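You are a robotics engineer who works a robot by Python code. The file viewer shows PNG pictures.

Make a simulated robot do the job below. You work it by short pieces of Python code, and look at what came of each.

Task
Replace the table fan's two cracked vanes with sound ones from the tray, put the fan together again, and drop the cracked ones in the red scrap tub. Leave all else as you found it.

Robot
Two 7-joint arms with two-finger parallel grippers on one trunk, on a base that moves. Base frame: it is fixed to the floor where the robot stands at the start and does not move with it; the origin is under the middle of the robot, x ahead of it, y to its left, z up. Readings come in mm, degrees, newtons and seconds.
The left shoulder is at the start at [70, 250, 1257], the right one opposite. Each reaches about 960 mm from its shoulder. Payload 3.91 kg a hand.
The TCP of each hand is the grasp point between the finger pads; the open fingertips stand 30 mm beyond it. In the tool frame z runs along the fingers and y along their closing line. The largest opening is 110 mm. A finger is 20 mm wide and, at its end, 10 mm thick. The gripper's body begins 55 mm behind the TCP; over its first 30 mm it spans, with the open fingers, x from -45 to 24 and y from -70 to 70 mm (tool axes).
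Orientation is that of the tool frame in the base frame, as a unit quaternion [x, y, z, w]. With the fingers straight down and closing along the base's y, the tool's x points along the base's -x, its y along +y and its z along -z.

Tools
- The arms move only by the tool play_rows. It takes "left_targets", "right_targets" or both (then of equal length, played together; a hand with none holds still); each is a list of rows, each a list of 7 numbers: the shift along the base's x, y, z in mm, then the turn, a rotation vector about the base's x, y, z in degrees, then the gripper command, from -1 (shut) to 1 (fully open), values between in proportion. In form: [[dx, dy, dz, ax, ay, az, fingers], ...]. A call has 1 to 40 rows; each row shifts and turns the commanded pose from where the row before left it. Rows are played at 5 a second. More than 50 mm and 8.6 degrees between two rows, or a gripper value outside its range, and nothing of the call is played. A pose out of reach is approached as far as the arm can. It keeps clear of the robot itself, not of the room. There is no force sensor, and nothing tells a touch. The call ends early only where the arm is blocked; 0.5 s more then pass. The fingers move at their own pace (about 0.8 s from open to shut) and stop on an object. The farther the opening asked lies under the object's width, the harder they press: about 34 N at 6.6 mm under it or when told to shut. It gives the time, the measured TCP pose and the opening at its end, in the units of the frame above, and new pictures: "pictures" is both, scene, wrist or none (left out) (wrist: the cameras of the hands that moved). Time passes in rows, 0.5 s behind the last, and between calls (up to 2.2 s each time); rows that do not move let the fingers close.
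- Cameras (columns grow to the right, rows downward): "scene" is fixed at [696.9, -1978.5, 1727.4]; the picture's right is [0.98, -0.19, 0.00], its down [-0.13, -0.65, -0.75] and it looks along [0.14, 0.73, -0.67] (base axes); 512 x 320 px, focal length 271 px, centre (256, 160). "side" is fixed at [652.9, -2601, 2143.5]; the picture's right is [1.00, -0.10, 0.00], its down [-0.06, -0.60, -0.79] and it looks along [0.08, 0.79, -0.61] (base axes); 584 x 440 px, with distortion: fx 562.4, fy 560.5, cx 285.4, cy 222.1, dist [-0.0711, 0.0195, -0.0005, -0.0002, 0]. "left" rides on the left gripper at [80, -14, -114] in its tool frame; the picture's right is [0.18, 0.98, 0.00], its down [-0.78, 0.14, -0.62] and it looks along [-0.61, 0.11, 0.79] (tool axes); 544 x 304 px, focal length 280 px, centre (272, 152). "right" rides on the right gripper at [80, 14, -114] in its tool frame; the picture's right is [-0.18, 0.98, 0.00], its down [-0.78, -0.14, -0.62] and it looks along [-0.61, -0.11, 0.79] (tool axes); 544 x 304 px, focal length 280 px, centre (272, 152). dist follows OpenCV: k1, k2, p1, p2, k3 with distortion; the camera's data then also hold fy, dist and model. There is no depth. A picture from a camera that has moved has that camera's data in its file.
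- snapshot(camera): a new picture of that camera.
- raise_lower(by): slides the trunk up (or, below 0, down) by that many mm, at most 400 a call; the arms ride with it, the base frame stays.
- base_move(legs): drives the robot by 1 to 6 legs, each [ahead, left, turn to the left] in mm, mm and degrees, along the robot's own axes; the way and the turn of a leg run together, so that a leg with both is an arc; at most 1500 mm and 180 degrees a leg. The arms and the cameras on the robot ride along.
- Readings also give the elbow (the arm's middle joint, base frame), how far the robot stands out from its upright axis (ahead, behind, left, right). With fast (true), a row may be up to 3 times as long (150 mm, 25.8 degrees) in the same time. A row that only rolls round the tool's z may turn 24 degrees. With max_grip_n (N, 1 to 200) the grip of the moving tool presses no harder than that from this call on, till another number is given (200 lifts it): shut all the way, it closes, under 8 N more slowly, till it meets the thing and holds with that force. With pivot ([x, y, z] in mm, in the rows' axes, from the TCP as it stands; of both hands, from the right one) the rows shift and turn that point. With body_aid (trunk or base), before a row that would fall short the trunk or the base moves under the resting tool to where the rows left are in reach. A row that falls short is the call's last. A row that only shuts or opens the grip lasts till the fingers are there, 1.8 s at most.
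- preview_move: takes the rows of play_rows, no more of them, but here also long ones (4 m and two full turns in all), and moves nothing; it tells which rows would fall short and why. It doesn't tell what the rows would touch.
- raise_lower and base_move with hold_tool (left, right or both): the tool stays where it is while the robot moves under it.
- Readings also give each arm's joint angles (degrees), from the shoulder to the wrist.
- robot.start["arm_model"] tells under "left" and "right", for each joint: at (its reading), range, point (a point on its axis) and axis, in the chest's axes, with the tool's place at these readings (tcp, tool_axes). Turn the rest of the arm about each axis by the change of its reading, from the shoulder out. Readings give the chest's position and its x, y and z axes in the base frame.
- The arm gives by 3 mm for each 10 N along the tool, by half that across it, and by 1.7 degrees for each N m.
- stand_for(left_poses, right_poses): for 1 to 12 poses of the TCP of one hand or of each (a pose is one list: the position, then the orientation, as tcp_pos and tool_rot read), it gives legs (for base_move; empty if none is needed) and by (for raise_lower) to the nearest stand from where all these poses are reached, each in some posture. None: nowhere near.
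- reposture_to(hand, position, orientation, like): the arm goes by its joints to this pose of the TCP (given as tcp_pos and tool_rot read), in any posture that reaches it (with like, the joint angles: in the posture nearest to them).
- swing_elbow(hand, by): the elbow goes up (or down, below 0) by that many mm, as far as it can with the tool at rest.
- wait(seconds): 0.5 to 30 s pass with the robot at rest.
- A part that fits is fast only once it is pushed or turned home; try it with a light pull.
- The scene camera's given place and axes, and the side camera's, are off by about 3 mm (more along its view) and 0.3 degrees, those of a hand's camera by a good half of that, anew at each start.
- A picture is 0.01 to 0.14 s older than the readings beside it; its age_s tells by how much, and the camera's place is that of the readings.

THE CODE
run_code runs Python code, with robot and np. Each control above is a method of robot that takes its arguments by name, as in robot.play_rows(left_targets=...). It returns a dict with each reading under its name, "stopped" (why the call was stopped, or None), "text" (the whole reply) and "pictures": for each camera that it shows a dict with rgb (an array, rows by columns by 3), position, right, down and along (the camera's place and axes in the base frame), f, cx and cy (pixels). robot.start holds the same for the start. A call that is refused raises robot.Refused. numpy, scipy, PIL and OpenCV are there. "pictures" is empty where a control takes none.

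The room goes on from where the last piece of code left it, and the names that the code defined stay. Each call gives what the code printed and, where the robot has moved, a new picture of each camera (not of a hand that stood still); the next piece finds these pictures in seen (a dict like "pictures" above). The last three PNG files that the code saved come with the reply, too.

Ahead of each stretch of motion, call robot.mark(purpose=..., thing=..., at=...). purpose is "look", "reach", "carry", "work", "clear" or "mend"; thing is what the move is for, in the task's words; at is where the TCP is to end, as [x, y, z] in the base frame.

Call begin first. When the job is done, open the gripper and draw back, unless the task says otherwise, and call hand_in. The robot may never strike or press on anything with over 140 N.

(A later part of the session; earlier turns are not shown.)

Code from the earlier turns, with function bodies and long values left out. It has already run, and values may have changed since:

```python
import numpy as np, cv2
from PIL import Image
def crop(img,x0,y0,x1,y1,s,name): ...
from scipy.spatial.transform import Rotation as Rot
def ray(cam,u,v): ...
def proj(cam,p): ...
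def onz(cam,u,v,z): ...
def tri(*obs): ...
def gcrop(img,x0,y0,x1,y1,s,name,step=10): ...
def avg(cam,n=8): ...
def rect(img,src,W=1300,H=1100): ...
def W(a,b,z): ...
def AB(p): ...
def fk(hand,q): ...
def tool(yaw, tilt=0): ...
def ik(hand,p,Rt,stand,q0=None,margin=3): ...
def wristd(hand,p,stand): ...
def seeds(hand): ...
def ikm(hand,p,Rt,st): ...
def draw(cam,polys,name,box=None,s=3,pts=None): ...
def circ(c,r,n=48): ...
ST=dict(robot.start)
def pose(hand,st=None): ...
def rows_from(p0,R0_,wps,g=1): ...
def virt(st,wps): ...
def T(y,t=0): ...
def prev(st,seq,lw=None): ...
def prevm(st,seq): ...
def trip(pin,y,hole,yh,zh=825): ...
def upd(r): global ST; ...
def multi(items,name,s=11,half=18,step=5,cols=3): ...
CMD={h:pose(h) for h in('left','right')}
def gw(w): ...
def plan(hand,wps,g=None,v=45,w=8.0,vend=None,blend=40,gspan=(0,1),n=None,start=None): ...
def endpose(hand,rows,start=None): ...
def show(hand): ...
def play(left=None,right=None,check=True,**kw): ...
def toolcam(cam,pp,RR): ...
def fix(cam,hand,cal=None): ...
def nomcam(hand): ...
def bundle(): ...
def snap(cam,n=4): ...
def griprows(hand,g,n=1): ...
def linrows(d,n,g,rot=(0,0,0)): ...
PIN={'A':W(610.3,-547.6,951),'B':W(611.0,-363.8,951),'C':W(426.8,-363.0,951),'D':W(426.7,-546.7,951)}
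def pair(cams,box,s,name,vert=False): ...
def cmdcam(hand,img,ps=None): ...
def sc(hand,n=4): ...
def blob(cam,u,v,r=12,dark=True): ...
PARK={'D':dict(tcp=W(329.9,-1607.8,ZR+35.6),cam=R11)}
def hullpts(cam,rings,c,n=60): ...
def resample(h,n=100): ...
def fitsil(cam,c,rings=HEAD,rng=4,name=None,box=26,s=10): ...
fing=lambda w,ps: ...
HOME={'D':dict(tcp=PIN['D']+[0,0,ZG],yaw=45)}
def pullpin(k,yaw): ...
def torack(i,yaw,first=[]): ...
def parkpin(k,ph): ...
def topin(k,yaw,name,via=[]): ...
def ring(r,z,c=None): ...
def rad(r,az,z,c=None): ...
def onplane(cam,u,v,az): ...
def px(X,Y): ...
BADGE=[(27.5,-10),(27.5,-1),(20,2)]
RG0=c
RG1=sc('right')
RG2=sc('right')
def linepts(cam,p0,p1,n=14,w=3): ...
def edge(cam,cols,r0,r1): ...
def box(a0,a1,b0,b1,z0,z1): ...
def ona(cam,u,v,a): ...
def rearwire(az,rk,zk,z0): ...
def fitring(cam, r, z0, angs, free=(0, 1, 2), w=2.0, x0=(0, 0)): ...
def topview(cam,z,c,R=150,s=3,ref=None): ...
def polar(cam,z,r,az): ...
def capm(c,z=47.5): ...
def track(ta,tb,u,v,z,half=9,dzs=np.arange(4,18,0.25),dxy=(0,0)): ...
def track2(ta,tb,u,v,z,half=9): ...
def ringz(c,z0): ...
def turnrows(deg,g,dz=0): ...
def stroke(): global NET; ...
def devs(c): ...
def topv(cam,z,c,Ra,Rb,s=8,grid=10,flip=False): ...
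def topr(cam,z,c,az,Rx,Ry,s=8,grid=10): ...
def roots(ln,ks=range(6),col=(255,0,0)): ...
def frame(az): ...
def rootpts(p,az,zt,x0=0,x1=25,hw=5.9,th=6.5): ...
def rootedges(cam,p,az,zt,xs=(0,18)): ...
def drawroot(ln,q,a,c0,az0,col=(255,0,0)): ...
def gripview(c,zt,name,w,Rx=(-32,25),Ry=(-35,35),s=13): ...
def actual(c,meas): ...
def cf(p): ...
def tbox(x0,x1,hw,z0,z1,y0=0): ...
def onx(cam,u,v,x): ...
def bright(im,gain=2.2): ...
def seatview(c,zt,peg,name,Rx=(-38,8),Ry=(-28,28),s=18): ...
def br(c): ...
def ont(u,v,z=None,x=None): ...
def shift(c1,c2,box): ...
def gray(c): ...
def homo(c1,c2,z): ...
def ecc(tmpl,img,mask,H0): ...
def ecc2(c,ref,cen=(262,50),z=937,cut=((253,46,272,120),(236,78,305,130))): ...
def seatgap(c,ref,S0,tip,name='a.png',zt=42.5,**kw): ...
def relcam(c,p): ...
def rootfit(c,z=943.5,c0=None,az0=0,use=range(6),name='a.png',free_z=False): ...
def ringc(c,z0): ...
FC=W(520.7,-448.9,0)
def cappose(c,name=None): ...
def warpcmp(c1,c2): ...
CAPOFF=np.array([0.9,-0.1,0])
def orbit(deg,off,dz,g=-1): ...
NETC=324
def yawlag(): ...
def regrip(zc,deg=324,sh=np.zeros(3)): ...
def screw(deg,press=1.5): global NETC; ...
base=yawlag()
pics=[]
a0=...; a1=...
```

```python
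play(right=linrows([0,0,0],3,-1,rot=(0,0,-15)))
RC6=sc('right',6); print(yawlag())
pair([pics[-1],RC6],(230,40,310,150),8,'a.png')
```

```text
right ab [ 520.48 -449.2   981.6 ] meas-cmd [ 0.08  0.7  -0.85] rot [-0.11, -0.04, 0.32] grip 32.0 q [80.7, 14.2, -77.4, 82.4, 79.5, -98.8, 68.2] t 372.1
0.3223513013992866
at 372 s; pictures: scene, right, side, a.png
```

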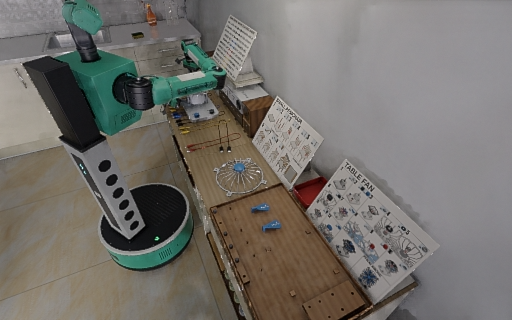

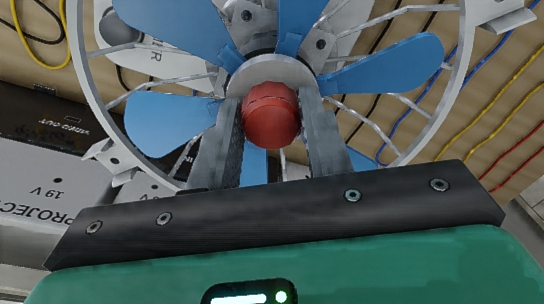

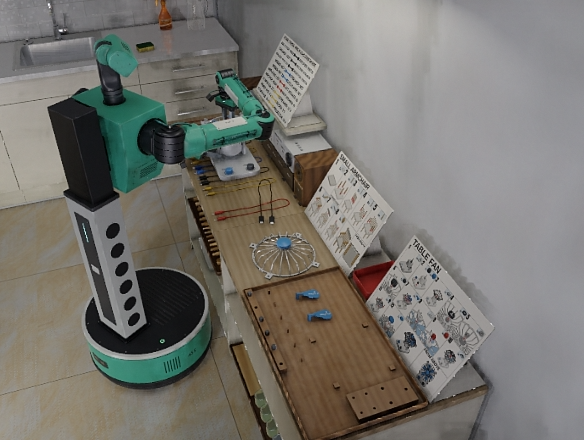

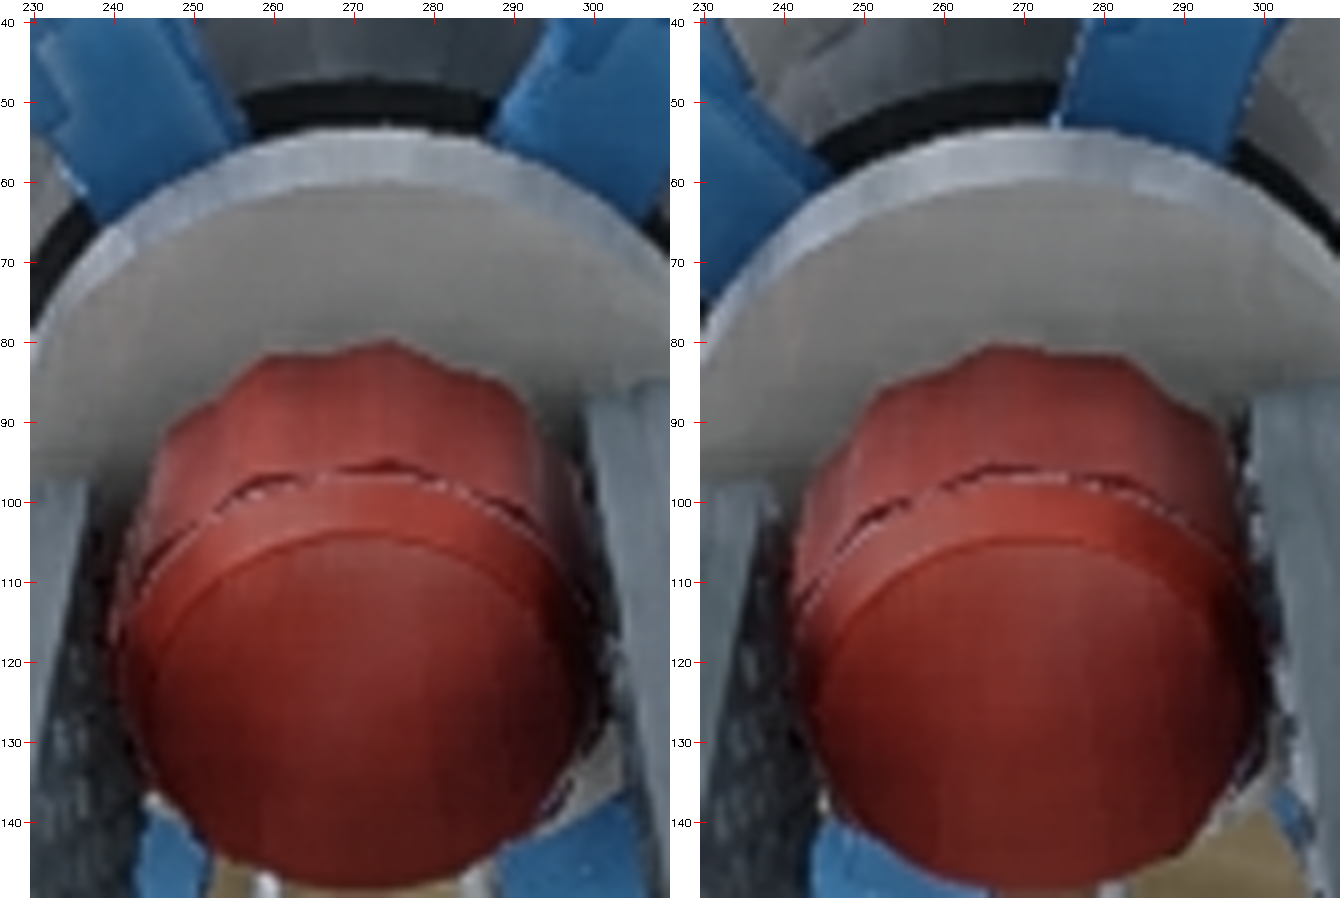

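```python
robot.mark(purpose='clear',thing='red cap',at=(FC+[0,0,1060]).tolist())
p0=CMD['right'][0]
play(right=griprows('right',gw(50))+plan('right',[(p0+[0,0,30],T(30)),(FC+W(0,0,1075),T(45))],g=gw(70),gspan=(0.001,1),start=None)[0:0]+[r[:6]+[gw(50)+(gw(70)-gw(50))*min(1,i/5)] for i,r in enumerate(plan('right',[(p0+[0,0,30],T(30)),(FC+W(0,0,1075),T(45))],v=30,blend=20))])
RG3=sc('right',6)
Image.fromarray(cv2.resize(RG3['rgb'],None,fx=2.4,fy=2.4,interpolation=cv2.INTER_CUBIC)).save('a.png')
for n,c in (('RG0',RG0),('RG1',RG1),('RG2',RG2),('home',HOME['guard']['cam']),('park0',PARK['guard']['cam0']),('park',PARK['guard']['cam'])): print(n,AB(c['pose'][0]),AB(c['meas']['position']-c['position']))
print(AB(HOME['guard']['meas']))
Image.fromarray(cv2.resize(np.vstack([np.hstack([HOME['guard']['cam']['rgb'],RG1['rgb']]),np.hstack([PARK['guard']['cam0']['rgb'],PARK['guard']['cam']['rgb']])]),None,fx=1.4,fy=1.4,interpolation=cv2.INTER_CUBIC)).save('b.png')
```

```text
right ab [ 521.94 -446.38 1074.4 ] meas-cmd [ 1.24  2.52 -0.6 ] rot [-0.11, 0.2, -0.11] grip 66.1 q [90.3, 13.5, -77.4, 80.5, 88.1, -102.4, 54.0] t 374.0
RG0 [ 519.  -454.3 1045. ] [ 0.4  -0.08 -3.1 ]
RG1 [ 521.01 -452.55 1017.5 ] [ 0.3  -0.05 -2.1 ]
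RG2 [ 521.01 -452.55 1032.5 ] [ 1.01  1.1  -1.3 ]
home [ 521.01 -452.55 1017.5 ] [ 0.3  -0.05 -2.1 ]
park0 [  520.  -1182.    843.5] [ 0.99  0.23 -0.4 ]
park [  520.  -1182.    878.5] [ 1.76 -0.8  -0.  ]
[ 520.83 -453.01 1016.8 ]
at 374 s; pictures: scene, right, side, a.png, b.png
```

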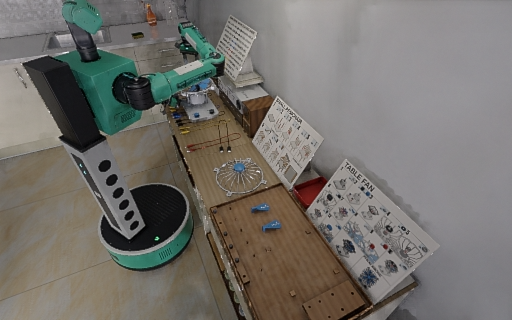

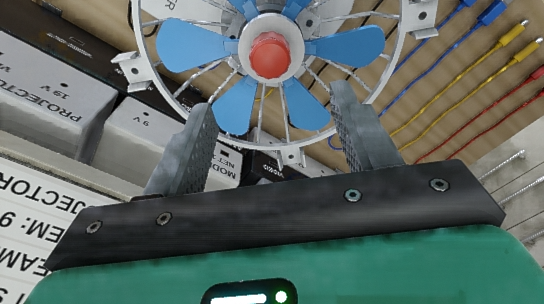

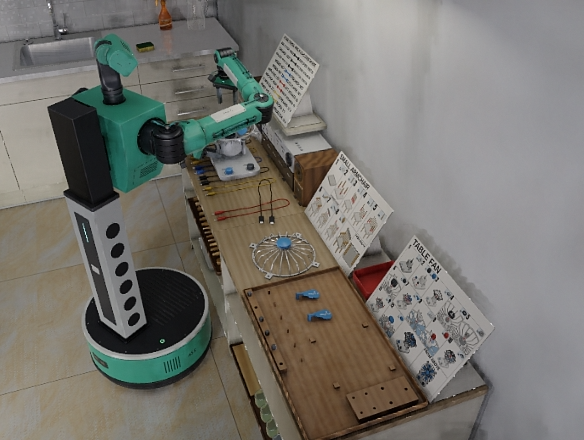

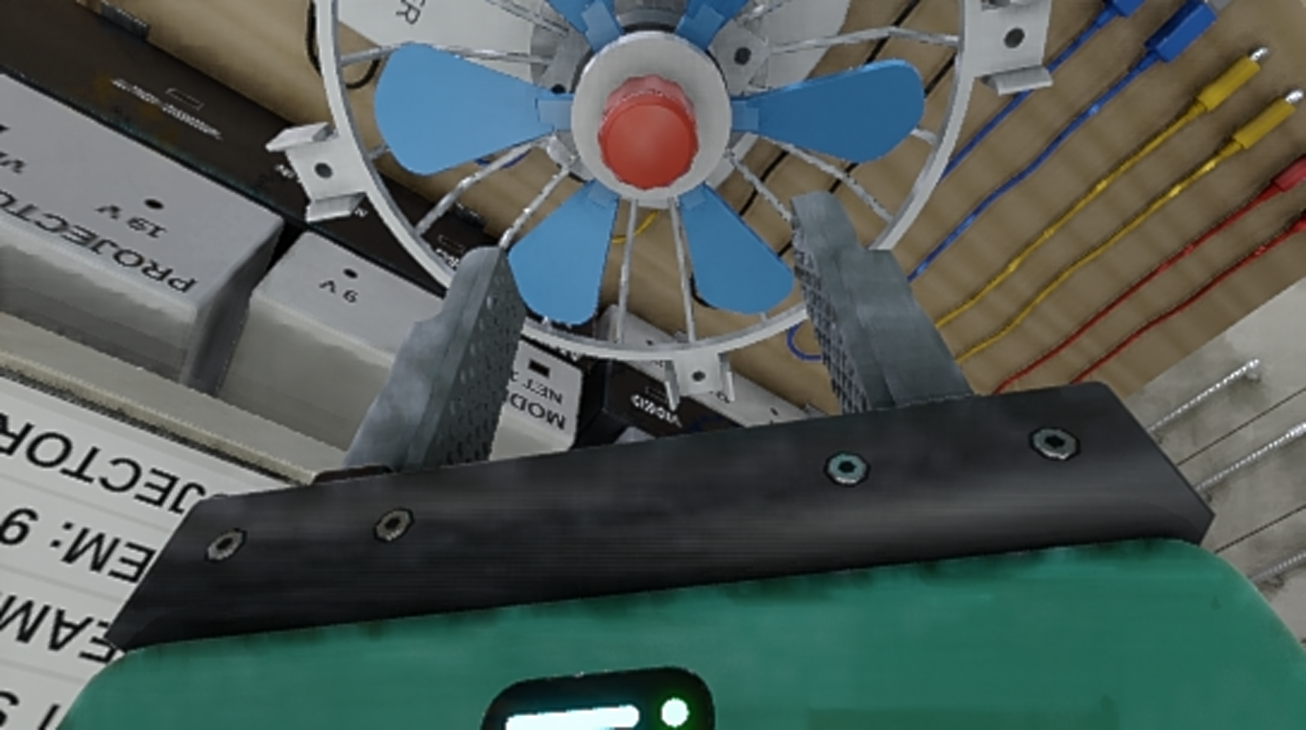

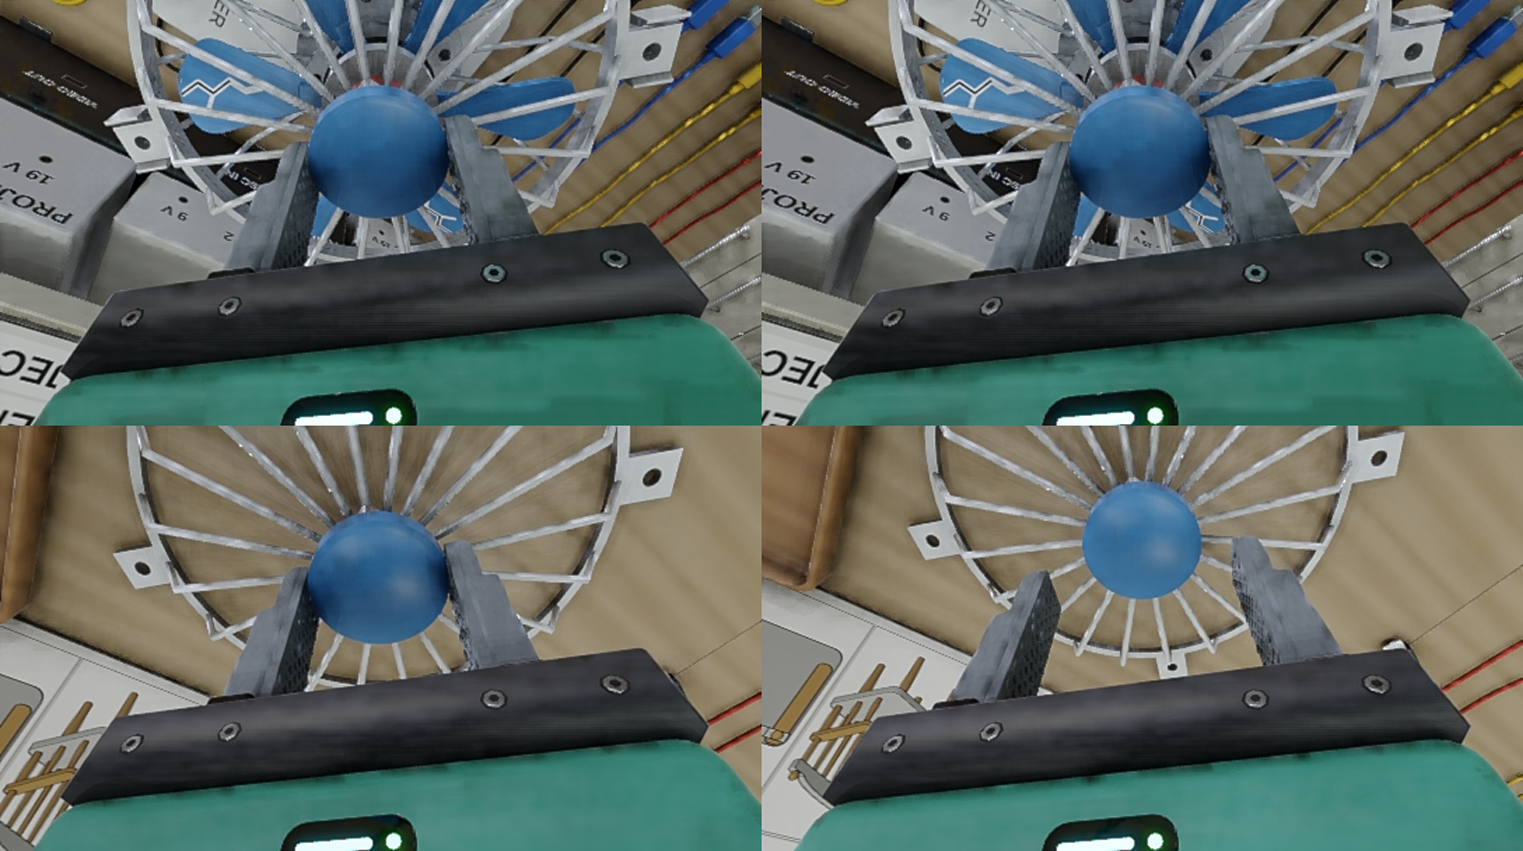

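```python
c3=relcam(RG3,pose('right')[0]); EAR={}
for k,(u,v) in dict(A=(134.7,70.6),C=(422.3,15.5),B=(290.6,156.7)).items():
    h=blob(RG3,u,v,r=7); EAR[k]=onz(c3,h[0],h[1],932); print(k,np.round(h,1),AB(EAR[k]),AB(PIN[k]))
def yawAC(E): d=AB(E['C']-E['A']); return np.degrees(np.arctan2(d[1],d[0]))-135,np.linalg.norm(d),AB((E['A']+E['C'])/2)
print(yawAC(EAR))
for nm,c,pts,z in (('home',relcam(HOME['guard']['cam'],HOME['guard']['meas']),((101.5,102),(466.5,36)),937.5),('park0',PARK['guard']['cam0'],((101.8,102.3),(466,37)),764.5)):
    E={}
    for k,(u,v) in zip('AC',pts): h=blob(c,u,v,r=9); E[k]=onz(c,h[0],h[1],z); print(nm,k,np.round(h,1))
    print(yawAC(E))
tg=W(520,-1182,843.5)
robot.mark(purpose='reach',thing='front guard',at=tg.tolist())
rows=plan('right',[(W(575,-750,1055),T(45)),(W(585,-960,1000),T(45)),(tg+W(10,30,95),T(45)),(tg+[0,0,35],T(45))],g=gw(70),v=34,blend=60)
play(right=rows)
RG4=sc('right',6); c3=relcam(RG4,pose('right')[0])
print(BADGE)
pair([RG4,PARK['guard']['cam']],(90,0,470,190),2,'a.png',vert=True)
print(shift(PARK['guard']['cam'],RG4,(225,35,320,130)),shift(PARK['guard']['cam'],RG4,(105,65,140,100)),shift(PARK['guard']['cam'],RG4,(420,5,460,45)))
```

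```text
A [134.3  70.5   5.4   7.5] [ 614.85 -539.84  932.  ] [ 610.3 -547.6  951. ]
C [422.2  15.4   6.5   9.1] [ 428.76 -356.42  932.  ] [ 426.3 -361.5  951. ]
B [290.5 156.3   3.6   4.9] [ 613.69 -355.11  932.  ] [ 611.  -363.8  951. ]
(np.float64(0.4132079051983908), np.float64(261.28164713824214), array([ 521.81, -448.13,  932.  ]))
home A [101.2 101.6   7.8  11.8]
home C [465.1  36.5   9.8  14.9]
(np.float64(0.30625073827158644), np.float64(263.6678694035595), array([ 519.9 , -454.81,  937.5 ]))
park0 A [101.4 101.7   7.7  11.8]
park0 C [465.2  36.6   9.7  14.8]
(np.float64(0.3147070459809811), np.float64(263.2370237038258), array([  518.98, -1183.74,   764.5 ]))
right ab [  519.6  -1181.32   877.8 ] meas-cmd [-0.4   0.68 -0.7 ] rot [0.2, 0.11, -0.17] grip 69.0 q [76.4, 119.1, -102.0, 120.0, 83.7, -65.9, -11.3] t 380.2
[(27.5, -10), (27.5, -1), (20, 2)]
[-1.74, 1.32, 0.94] [-1.89, 1.31, 0.99] [-1.73, 0.61, 0.99]
at 380 s; pictures: scene, right, side, a.png
```

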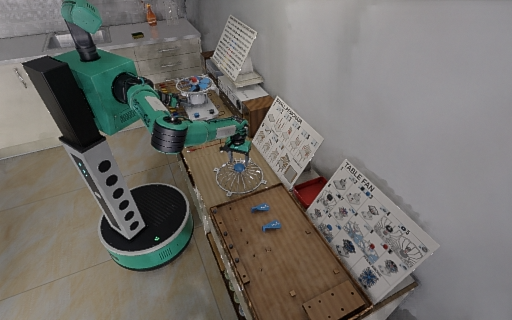

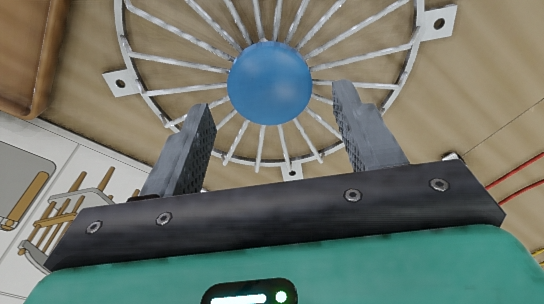

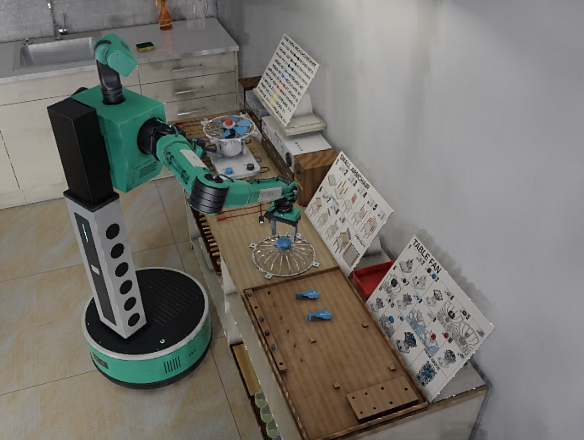

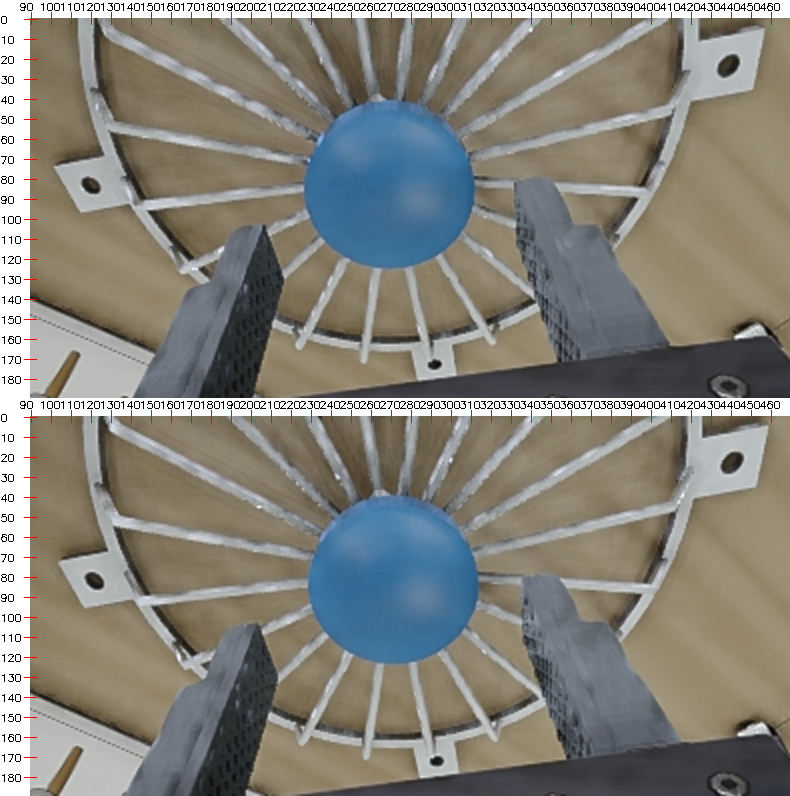

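```python
def badgez(c,p0,zs):
    out=[]
    for z in zs:
        q=fitsil(c,np.r_[p0[:2],z],BADGE,rng=3); out.append((z,AB(q)[:2].round(1).tolist()))
    return out
zb=824.5
q1=fitsil(c3,W(520,-1182,zb),BADGE,rng=4,name='a.png',box=55,s=6); q0=fitsil(PARK['guard']['cam0'],W(520,-1182,zb),BADGE,rng=4,name='b.png',box=60,s=6)
print(AB(q1),'earlier in-hand offset',AB(q0-PARK['guard']['tcp']))
d=np.r_[(q1-pose('right')[0])[:2]-(q0-PARK['guard']['tcp'])[:2]*0.5,0]; print(AB(d))
p0=CMD['right'][0]
if np.linalg.norm(d)<4:
    play(right=plan('right',[(p0+d+[0,0,-18],T(45)),(p0+d+[0,0,-35],T(45))],v=14,blend=5)+griprows('right',-1))
    RG5=sc('right',6)
    pair([RG5,PARK['guard']['cam0']],(70,0,500,190),2,'c.png',vert=True)
    print(shift(PARK['guard']['cam0'],RG5,(225,55,315,150)),shift(PARK['guard']['cam0'],RG5,(85,85,120,120)),shift(PARK['guard']['cam0'],RG5,(445,15,490,58)))
```

```text
[  520.   -1182.41   824.5 ] earlier in-hand offset [ -0.    -0.41 -19.  ]
[ 0.39 -0.88  0.  ]
right ab [  520.68 -1182.74   840.7 ] meas-cmd [ 0.29  0.14 -2.8 ] rot [0.04, 0.16, -0.11] grip 52.9 q [75.0, 116.2, -106.7, 117.7, 81.5, -60.3, -10.1] t 382.5
[-0.11, 0.29, 0.98] [-1.35, 0.6, 1.0] [0.47, -0.58, 1.0]
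at 383 s; pictures: scene, right, side, a.png, b.png, c.png
```

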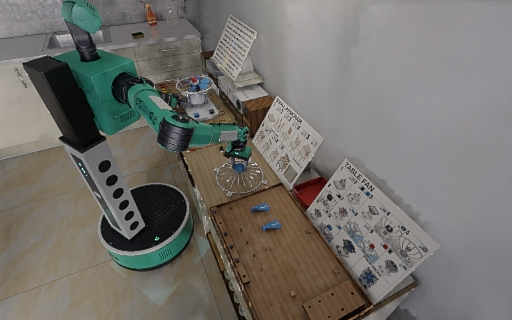

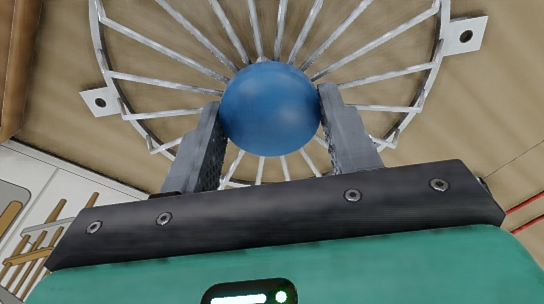

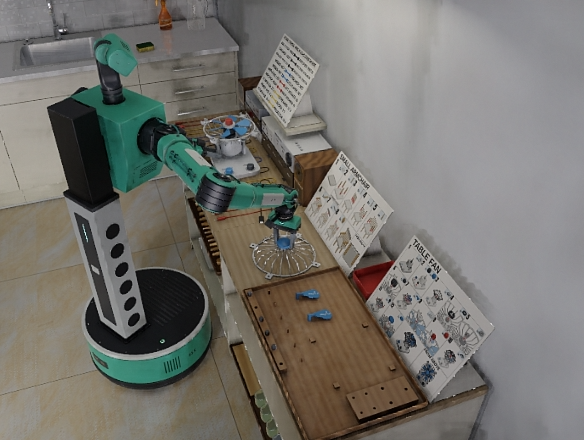

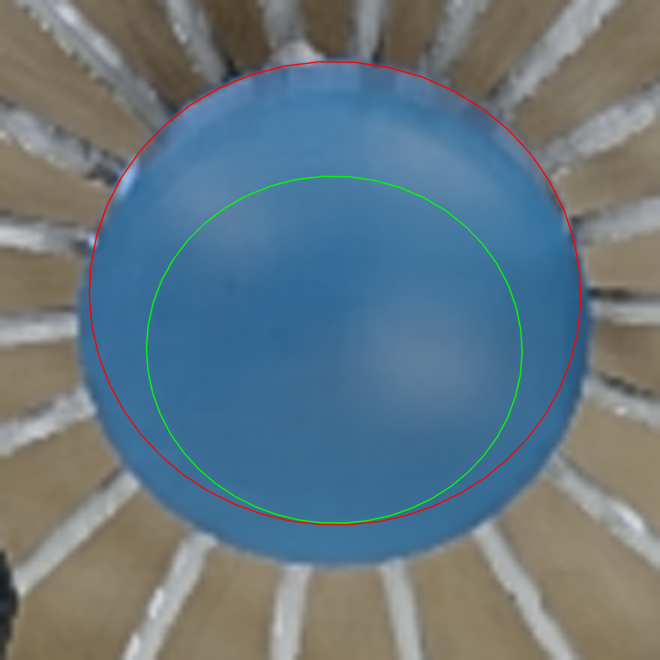

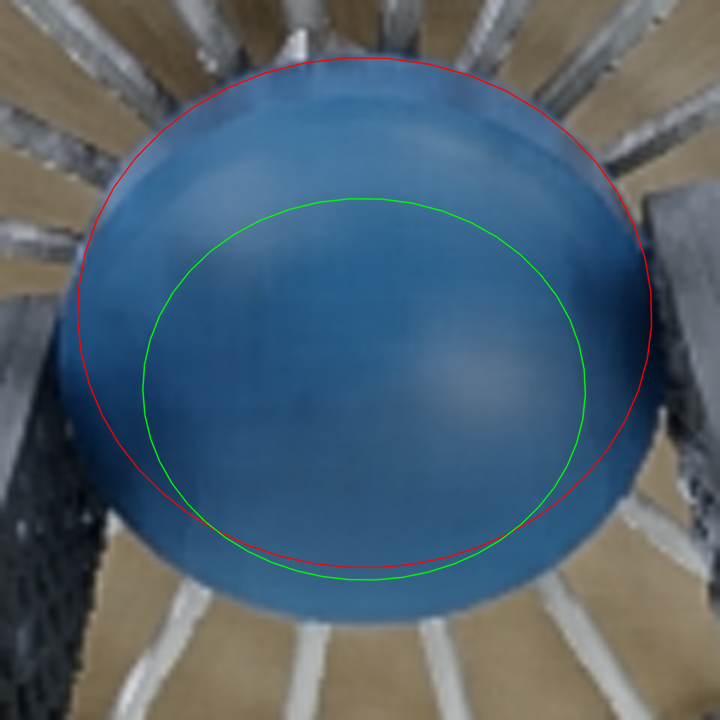

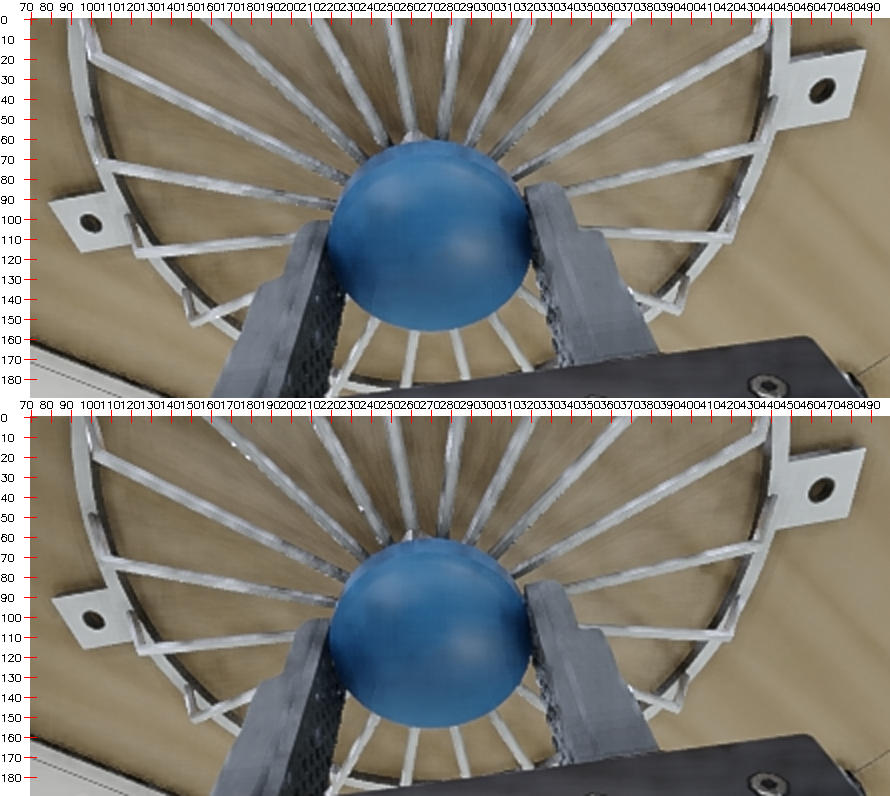

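```python
tg=W(521.2,-448.9,0)
robot.mark(purpose='carry',thing='front guard onto the fan',at=(tg+[0,0,1016]).tolist())
p0=CMD['right'][0]
rows=plan('right',[(p0+[0,0,60],T(45)),(W(540,-1050,1000),T(45)),(W(552,-900,1060),T(45)),(W(545,-700,1085),T(45)),(tg+W(0,-10,1085),T(45)),(tg+[0,0,1045],T(45))],v=30,blend=40)
play(right=rows)
RG6=sc('right',6)
pair([RG6,RG2],(60,0,510,200),2,'a.png',vert=True)
pair([RG6,RG2],(60,55,160,135),6,'b.png'); pair([RG6,RG2],(410,0,510,80),6,'c.png')
print(ST['right_grip_width'])
```

```text
right ab [ 521.55 -446.28 1044.1 ] meas-cmd [ 0.35  2.62 -0.9 ] rot [-0.01, 0.26, -0.11] grip 52.9 q [91.2, 14.5, -83.7, 81.2, 90.1, -96.4, 54.0] t 389.2
52.9
at 389 s; pictures: scene, right, side, a.png, b.png, c.png
```

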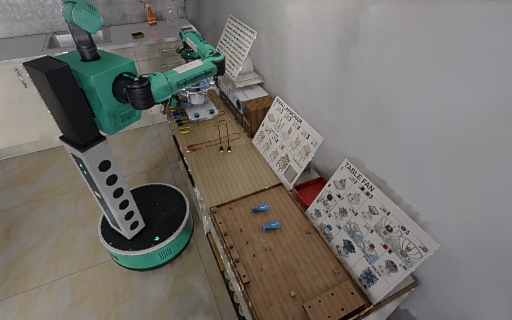

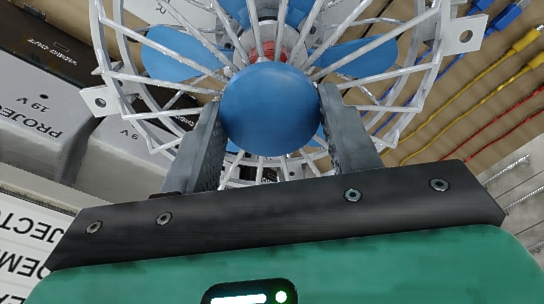

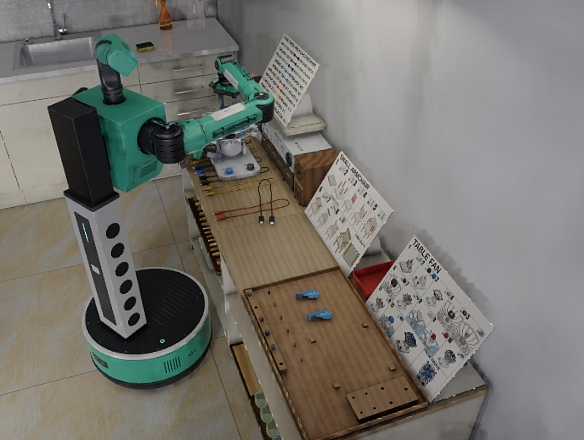

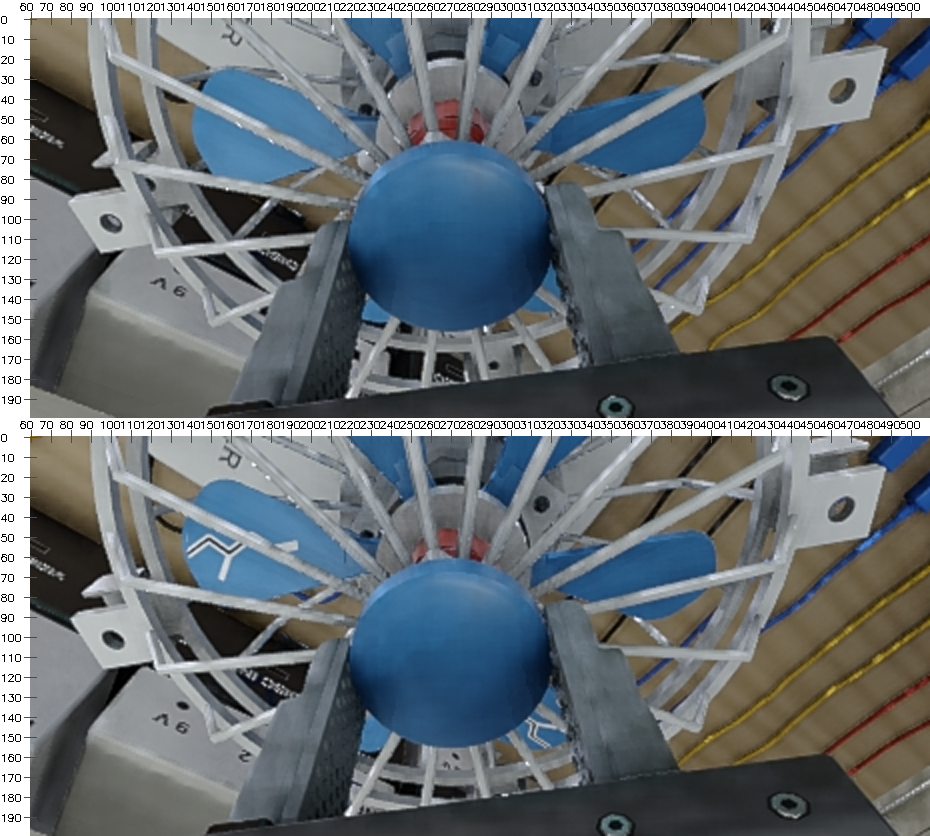

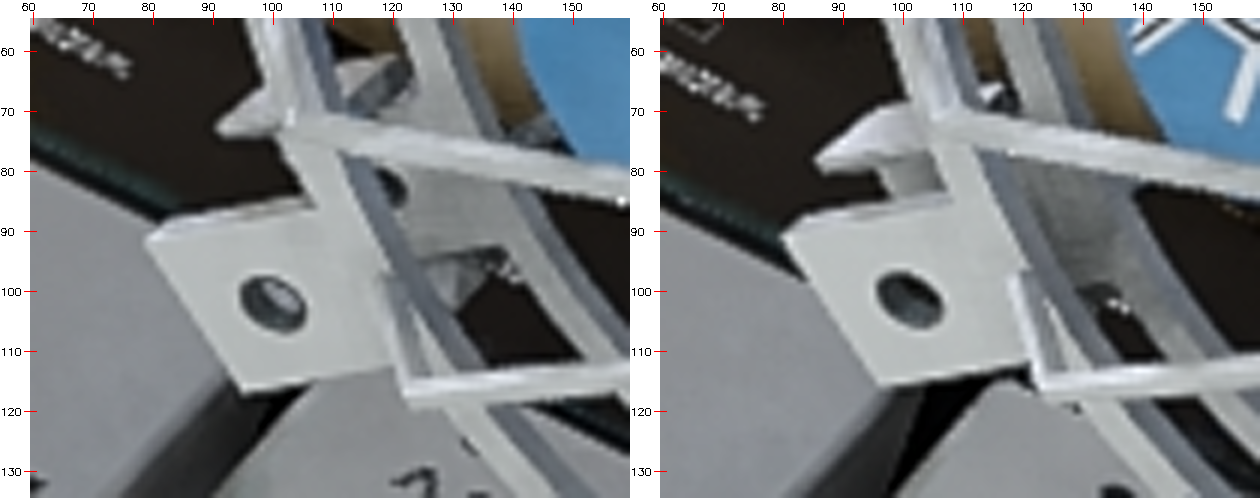

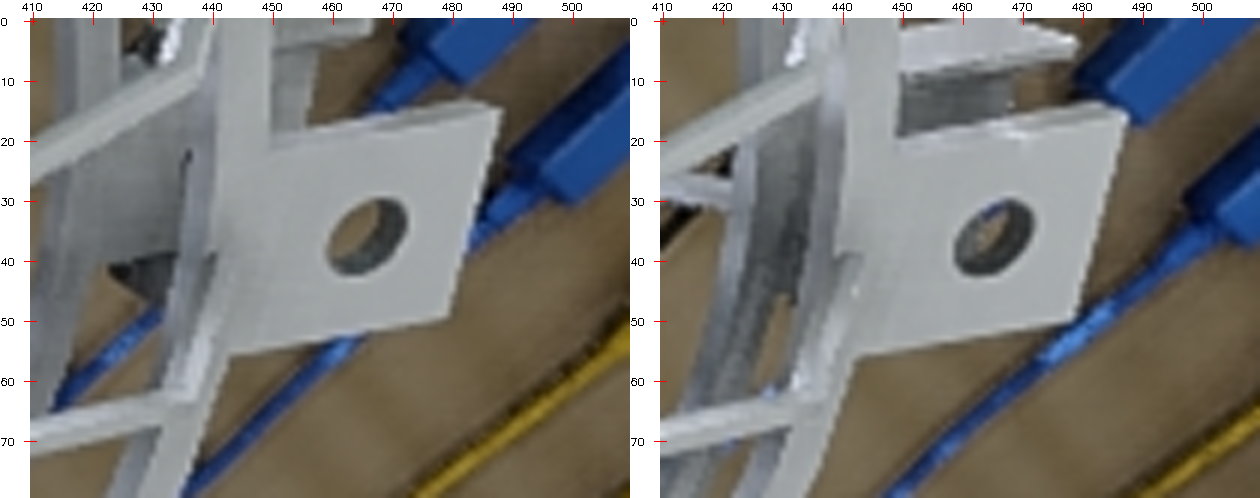

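```python
play(right=linrows(W(0.3,-0.8,-14.5),3,-1))
RG7=sc('right',6)
pair([RG7,RG2],(60,55,160,135),6,'b.png'); pair([RG7,RG2],(410,0,510,80),6,'c.png')
for nm,b in (('wallA',(84,64,100,82)),('wallC',(452,0,484,10)),('cap',(250,44,290,60)),('earA',(80,88,118,118)),('earC',(450,18,490,56))): print(nm,shift(RG2,RG7,b))
```

```text
right ab [ 522.08 -448.59 1029.3 ] meas-cmd [ 0.58  1.11 -1.2 ] rot [0.04, 0.16, -0.01] grip 52.9 q [90.1, 15.0, -84.1, 82.0, 89.2, -95.6, 54.2] t 390.7
wallA [-0.34, 3.3, 0.98]
wallC [0.71, 2.92, 0.97]
cap [-0.2, 0.29, 0.93]
earA [-1.36, 0.64, 0.89]
earC [0.49, -0.14, 0.98]
at 391 s; pictures: scene, right, side, b.png, c.png
```

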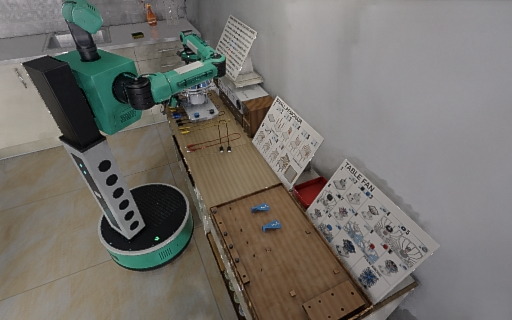

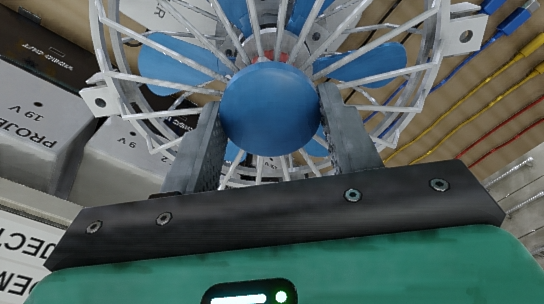

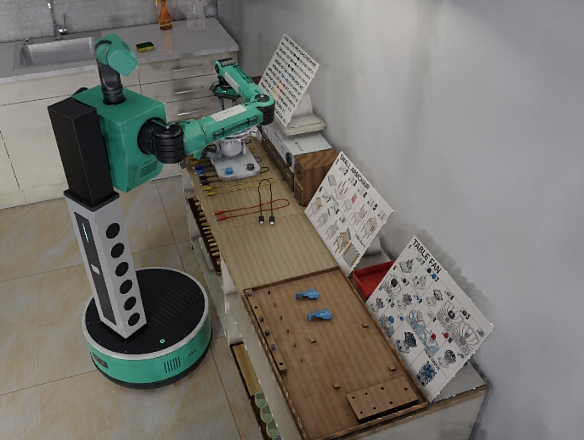

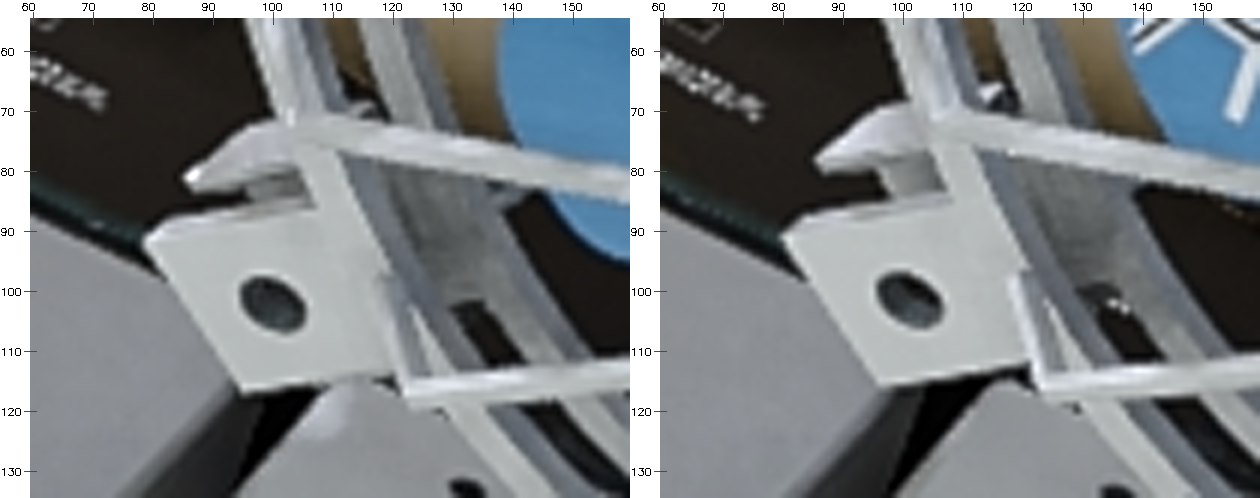

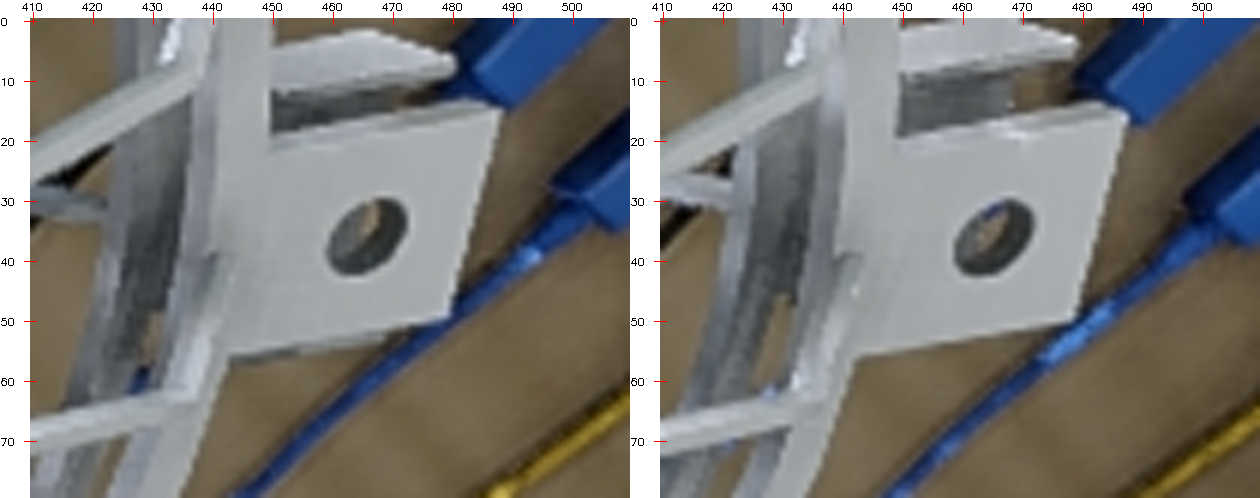

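```python
play(right=linrows(W(0.9,0.9,-3),1,-1)+linrows([0,0,-10],3,-1))
robot.mark(purpose='work',thing='front guard (press it down)',at=(CMD['right'][0]-[0,0,2]).tolist())
play(right=linrows([0,0,-7],3,-1))
RG8=sc('right',6); H0_=HOME['guard']['cam']
pair([RG8,H0_],(60,55,160,135),6,'b.png'); pair([RG8,H0_],(410,0,510,80),6,'c.png')
pair([RG8,H0_],(60,0,510,200),2,'a.png',vert=True)
```

```text
right ab [ 523.67 -448.07 1016.1 ] meas-cmd [ 1.27  0.73 -1.4 ] rot [0.34, 0.33, -0.11] grip 52.9 q [89.0, 14.9, -84.6, 82.0, 88.2, -94.6, 54.2] t 391.8
right ab [ 522.46 -447.13 1014.6 ] meas-cmd [0.06 1.67 4.1 ] rot [0.24, 0.27, -0.11] grip 52.9 q [88.8, 14.9, -84.6, 81.7, 88.1, -94.6, 54.0] t 392.6
at 393 s; pictures: scene, right, side, b.png, c.png, a.png
```

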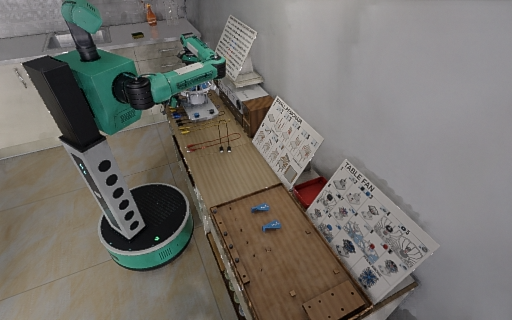

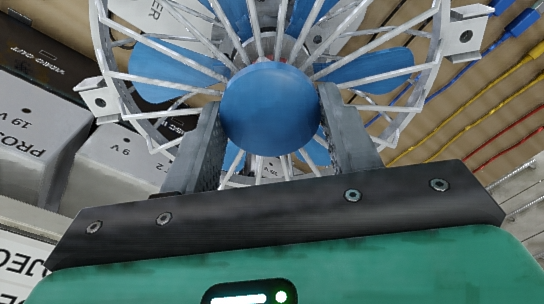

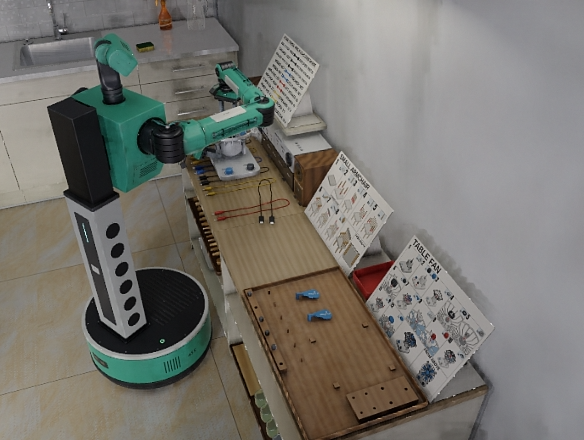

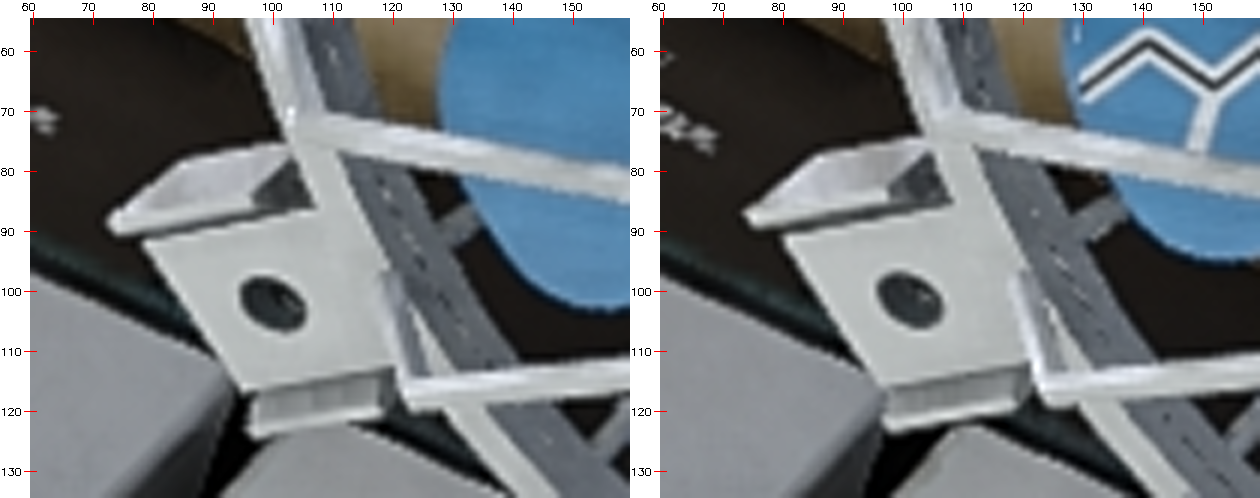

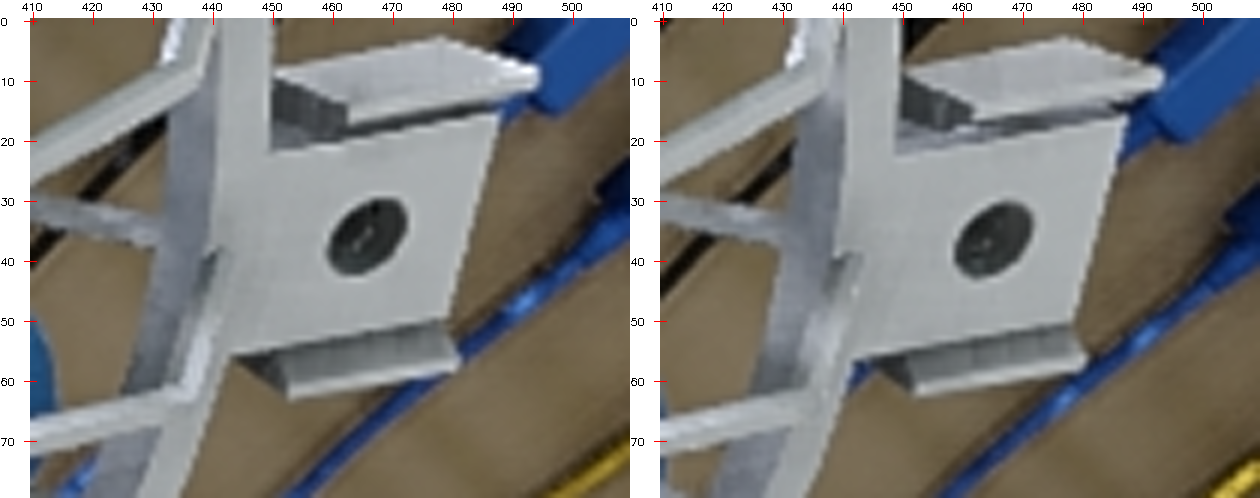

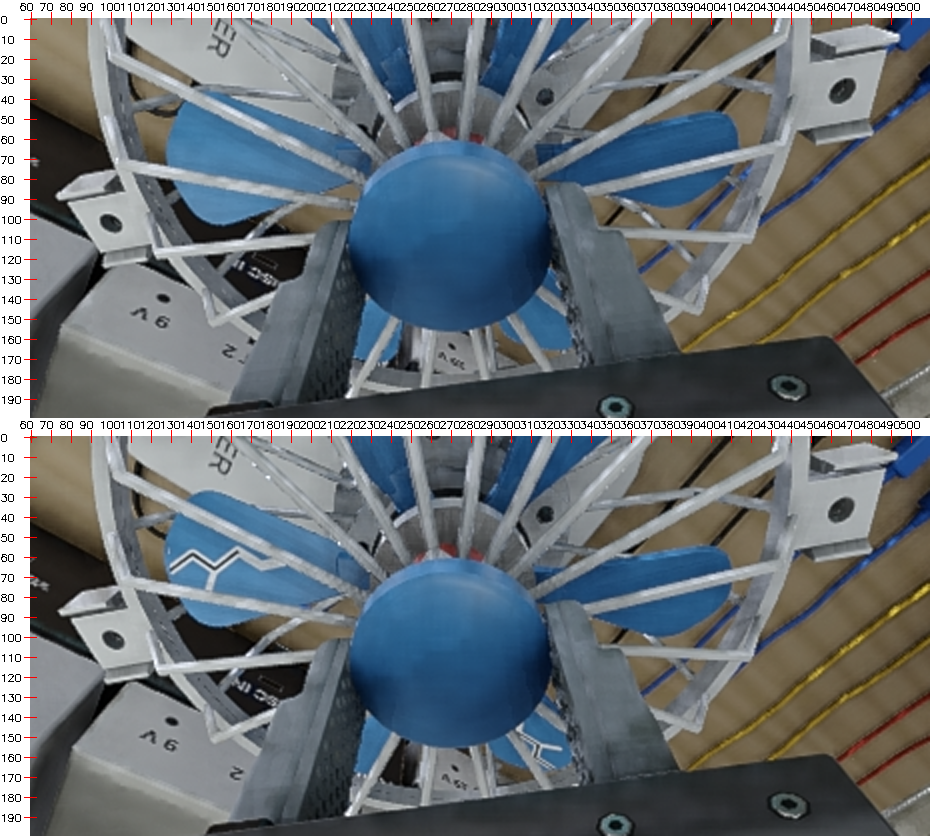

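```python
robot.mark(purpose='clear',thing='front guard',at=(CMD['right'][0]+[0,0,45]).tolist())
play(right=linrows([0,0,4.5],1,-1)+griprows('right',gw(68))+linrows([0,0,12],1,gw(68))+linrows([0,0,25],1,gw(68)))
RG9=sc('right',6); c3=relcam(RG9,pose('right')[0]); EAR={}
for k,az in dict(A=-45,C=135,B=45).items():
    u,v=proj(c3,rad(130.6,az+0.4,938,W(521.8,-448.1,0)))
    try: h=blob(RG9,u,v,r=8); EAR[k]=onz(c3,h[0],h[1],938); print(k,np.round(h,1),AB(EAR[k]))
    except Exception as e: print(k,e)
print(yawAC(EAR))
Image.fromarray(cv2.resize(RG9['rgb'],None,fx=2,fy=2,interpolation=cv2.INTER_CUBIC)).save('c.png')
def fetchpin(k,yaw0,first):
    hp=PARK[k].get('head',W(329,-1608,800.2)); t=np.r_[hp[:2],0]
    robot.mark(purpose='reach',thing='guard pin in the rack',at=(t+[0,0,822]).tolist())
    mid=[(W(575,-750,1055),T(yaw0*.75)),(W(575,-950,1015),T(yaw0*.5)),(W(520,-1200,955),T(yaw0*.2))]
    play(right=plan('right',first+mid+[(t+W(20,20,905),T(0)),(t+[0,0,848],T(0))],g=gw(30),gspan=(0.1,0.6),v=38,blend=80))
    c=sc('right',4); q=fitsil(relcam(c,pose('right')[0]),hp,rng=5,name='a.png',s=8); print('head',AB(q)); return c,q
c,q=fetchpin('C',45,[])
```

```text
right ab [ 523.63 -449.4  1052.3 ] meas-cmd [ 1.23 -0.6   0.3 ] rot [0.24, 0.27, -0.11] grip 67.7 q [92.1, 14.7, -83.5, 81.1, 90.9, -96.9, 53.8] t 394.1
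A [122.4  81.    7.4  10.8] [ 614.26 -542.97  938.  ]
C [441.1  21.2   8.6  12.5] [ 427.76 -359.03  938.  ]
B [293.8 171.    4.7   6.9] [ 612.61 -357.66  938.  ]
(np.float64(0.3956326407673032), np.float64(261.9531389655811), array([ 521.01, -451.  ,  938.  ]))
right ab [  327.41 -1360.98   845.2 ] meas-cmd [ 0.32 -0.01 -2.8 ] rot [-0.03, 0.23, -0.24] grip 29.8 q [56.6, 139.9, -118.0, 114.0, 99.8, -35.5, -5.5] t 401.2
head [  326.74 -1360.36   800.2 ]
at 401 s; pictures: scene, right, side, c.png, a.png
```

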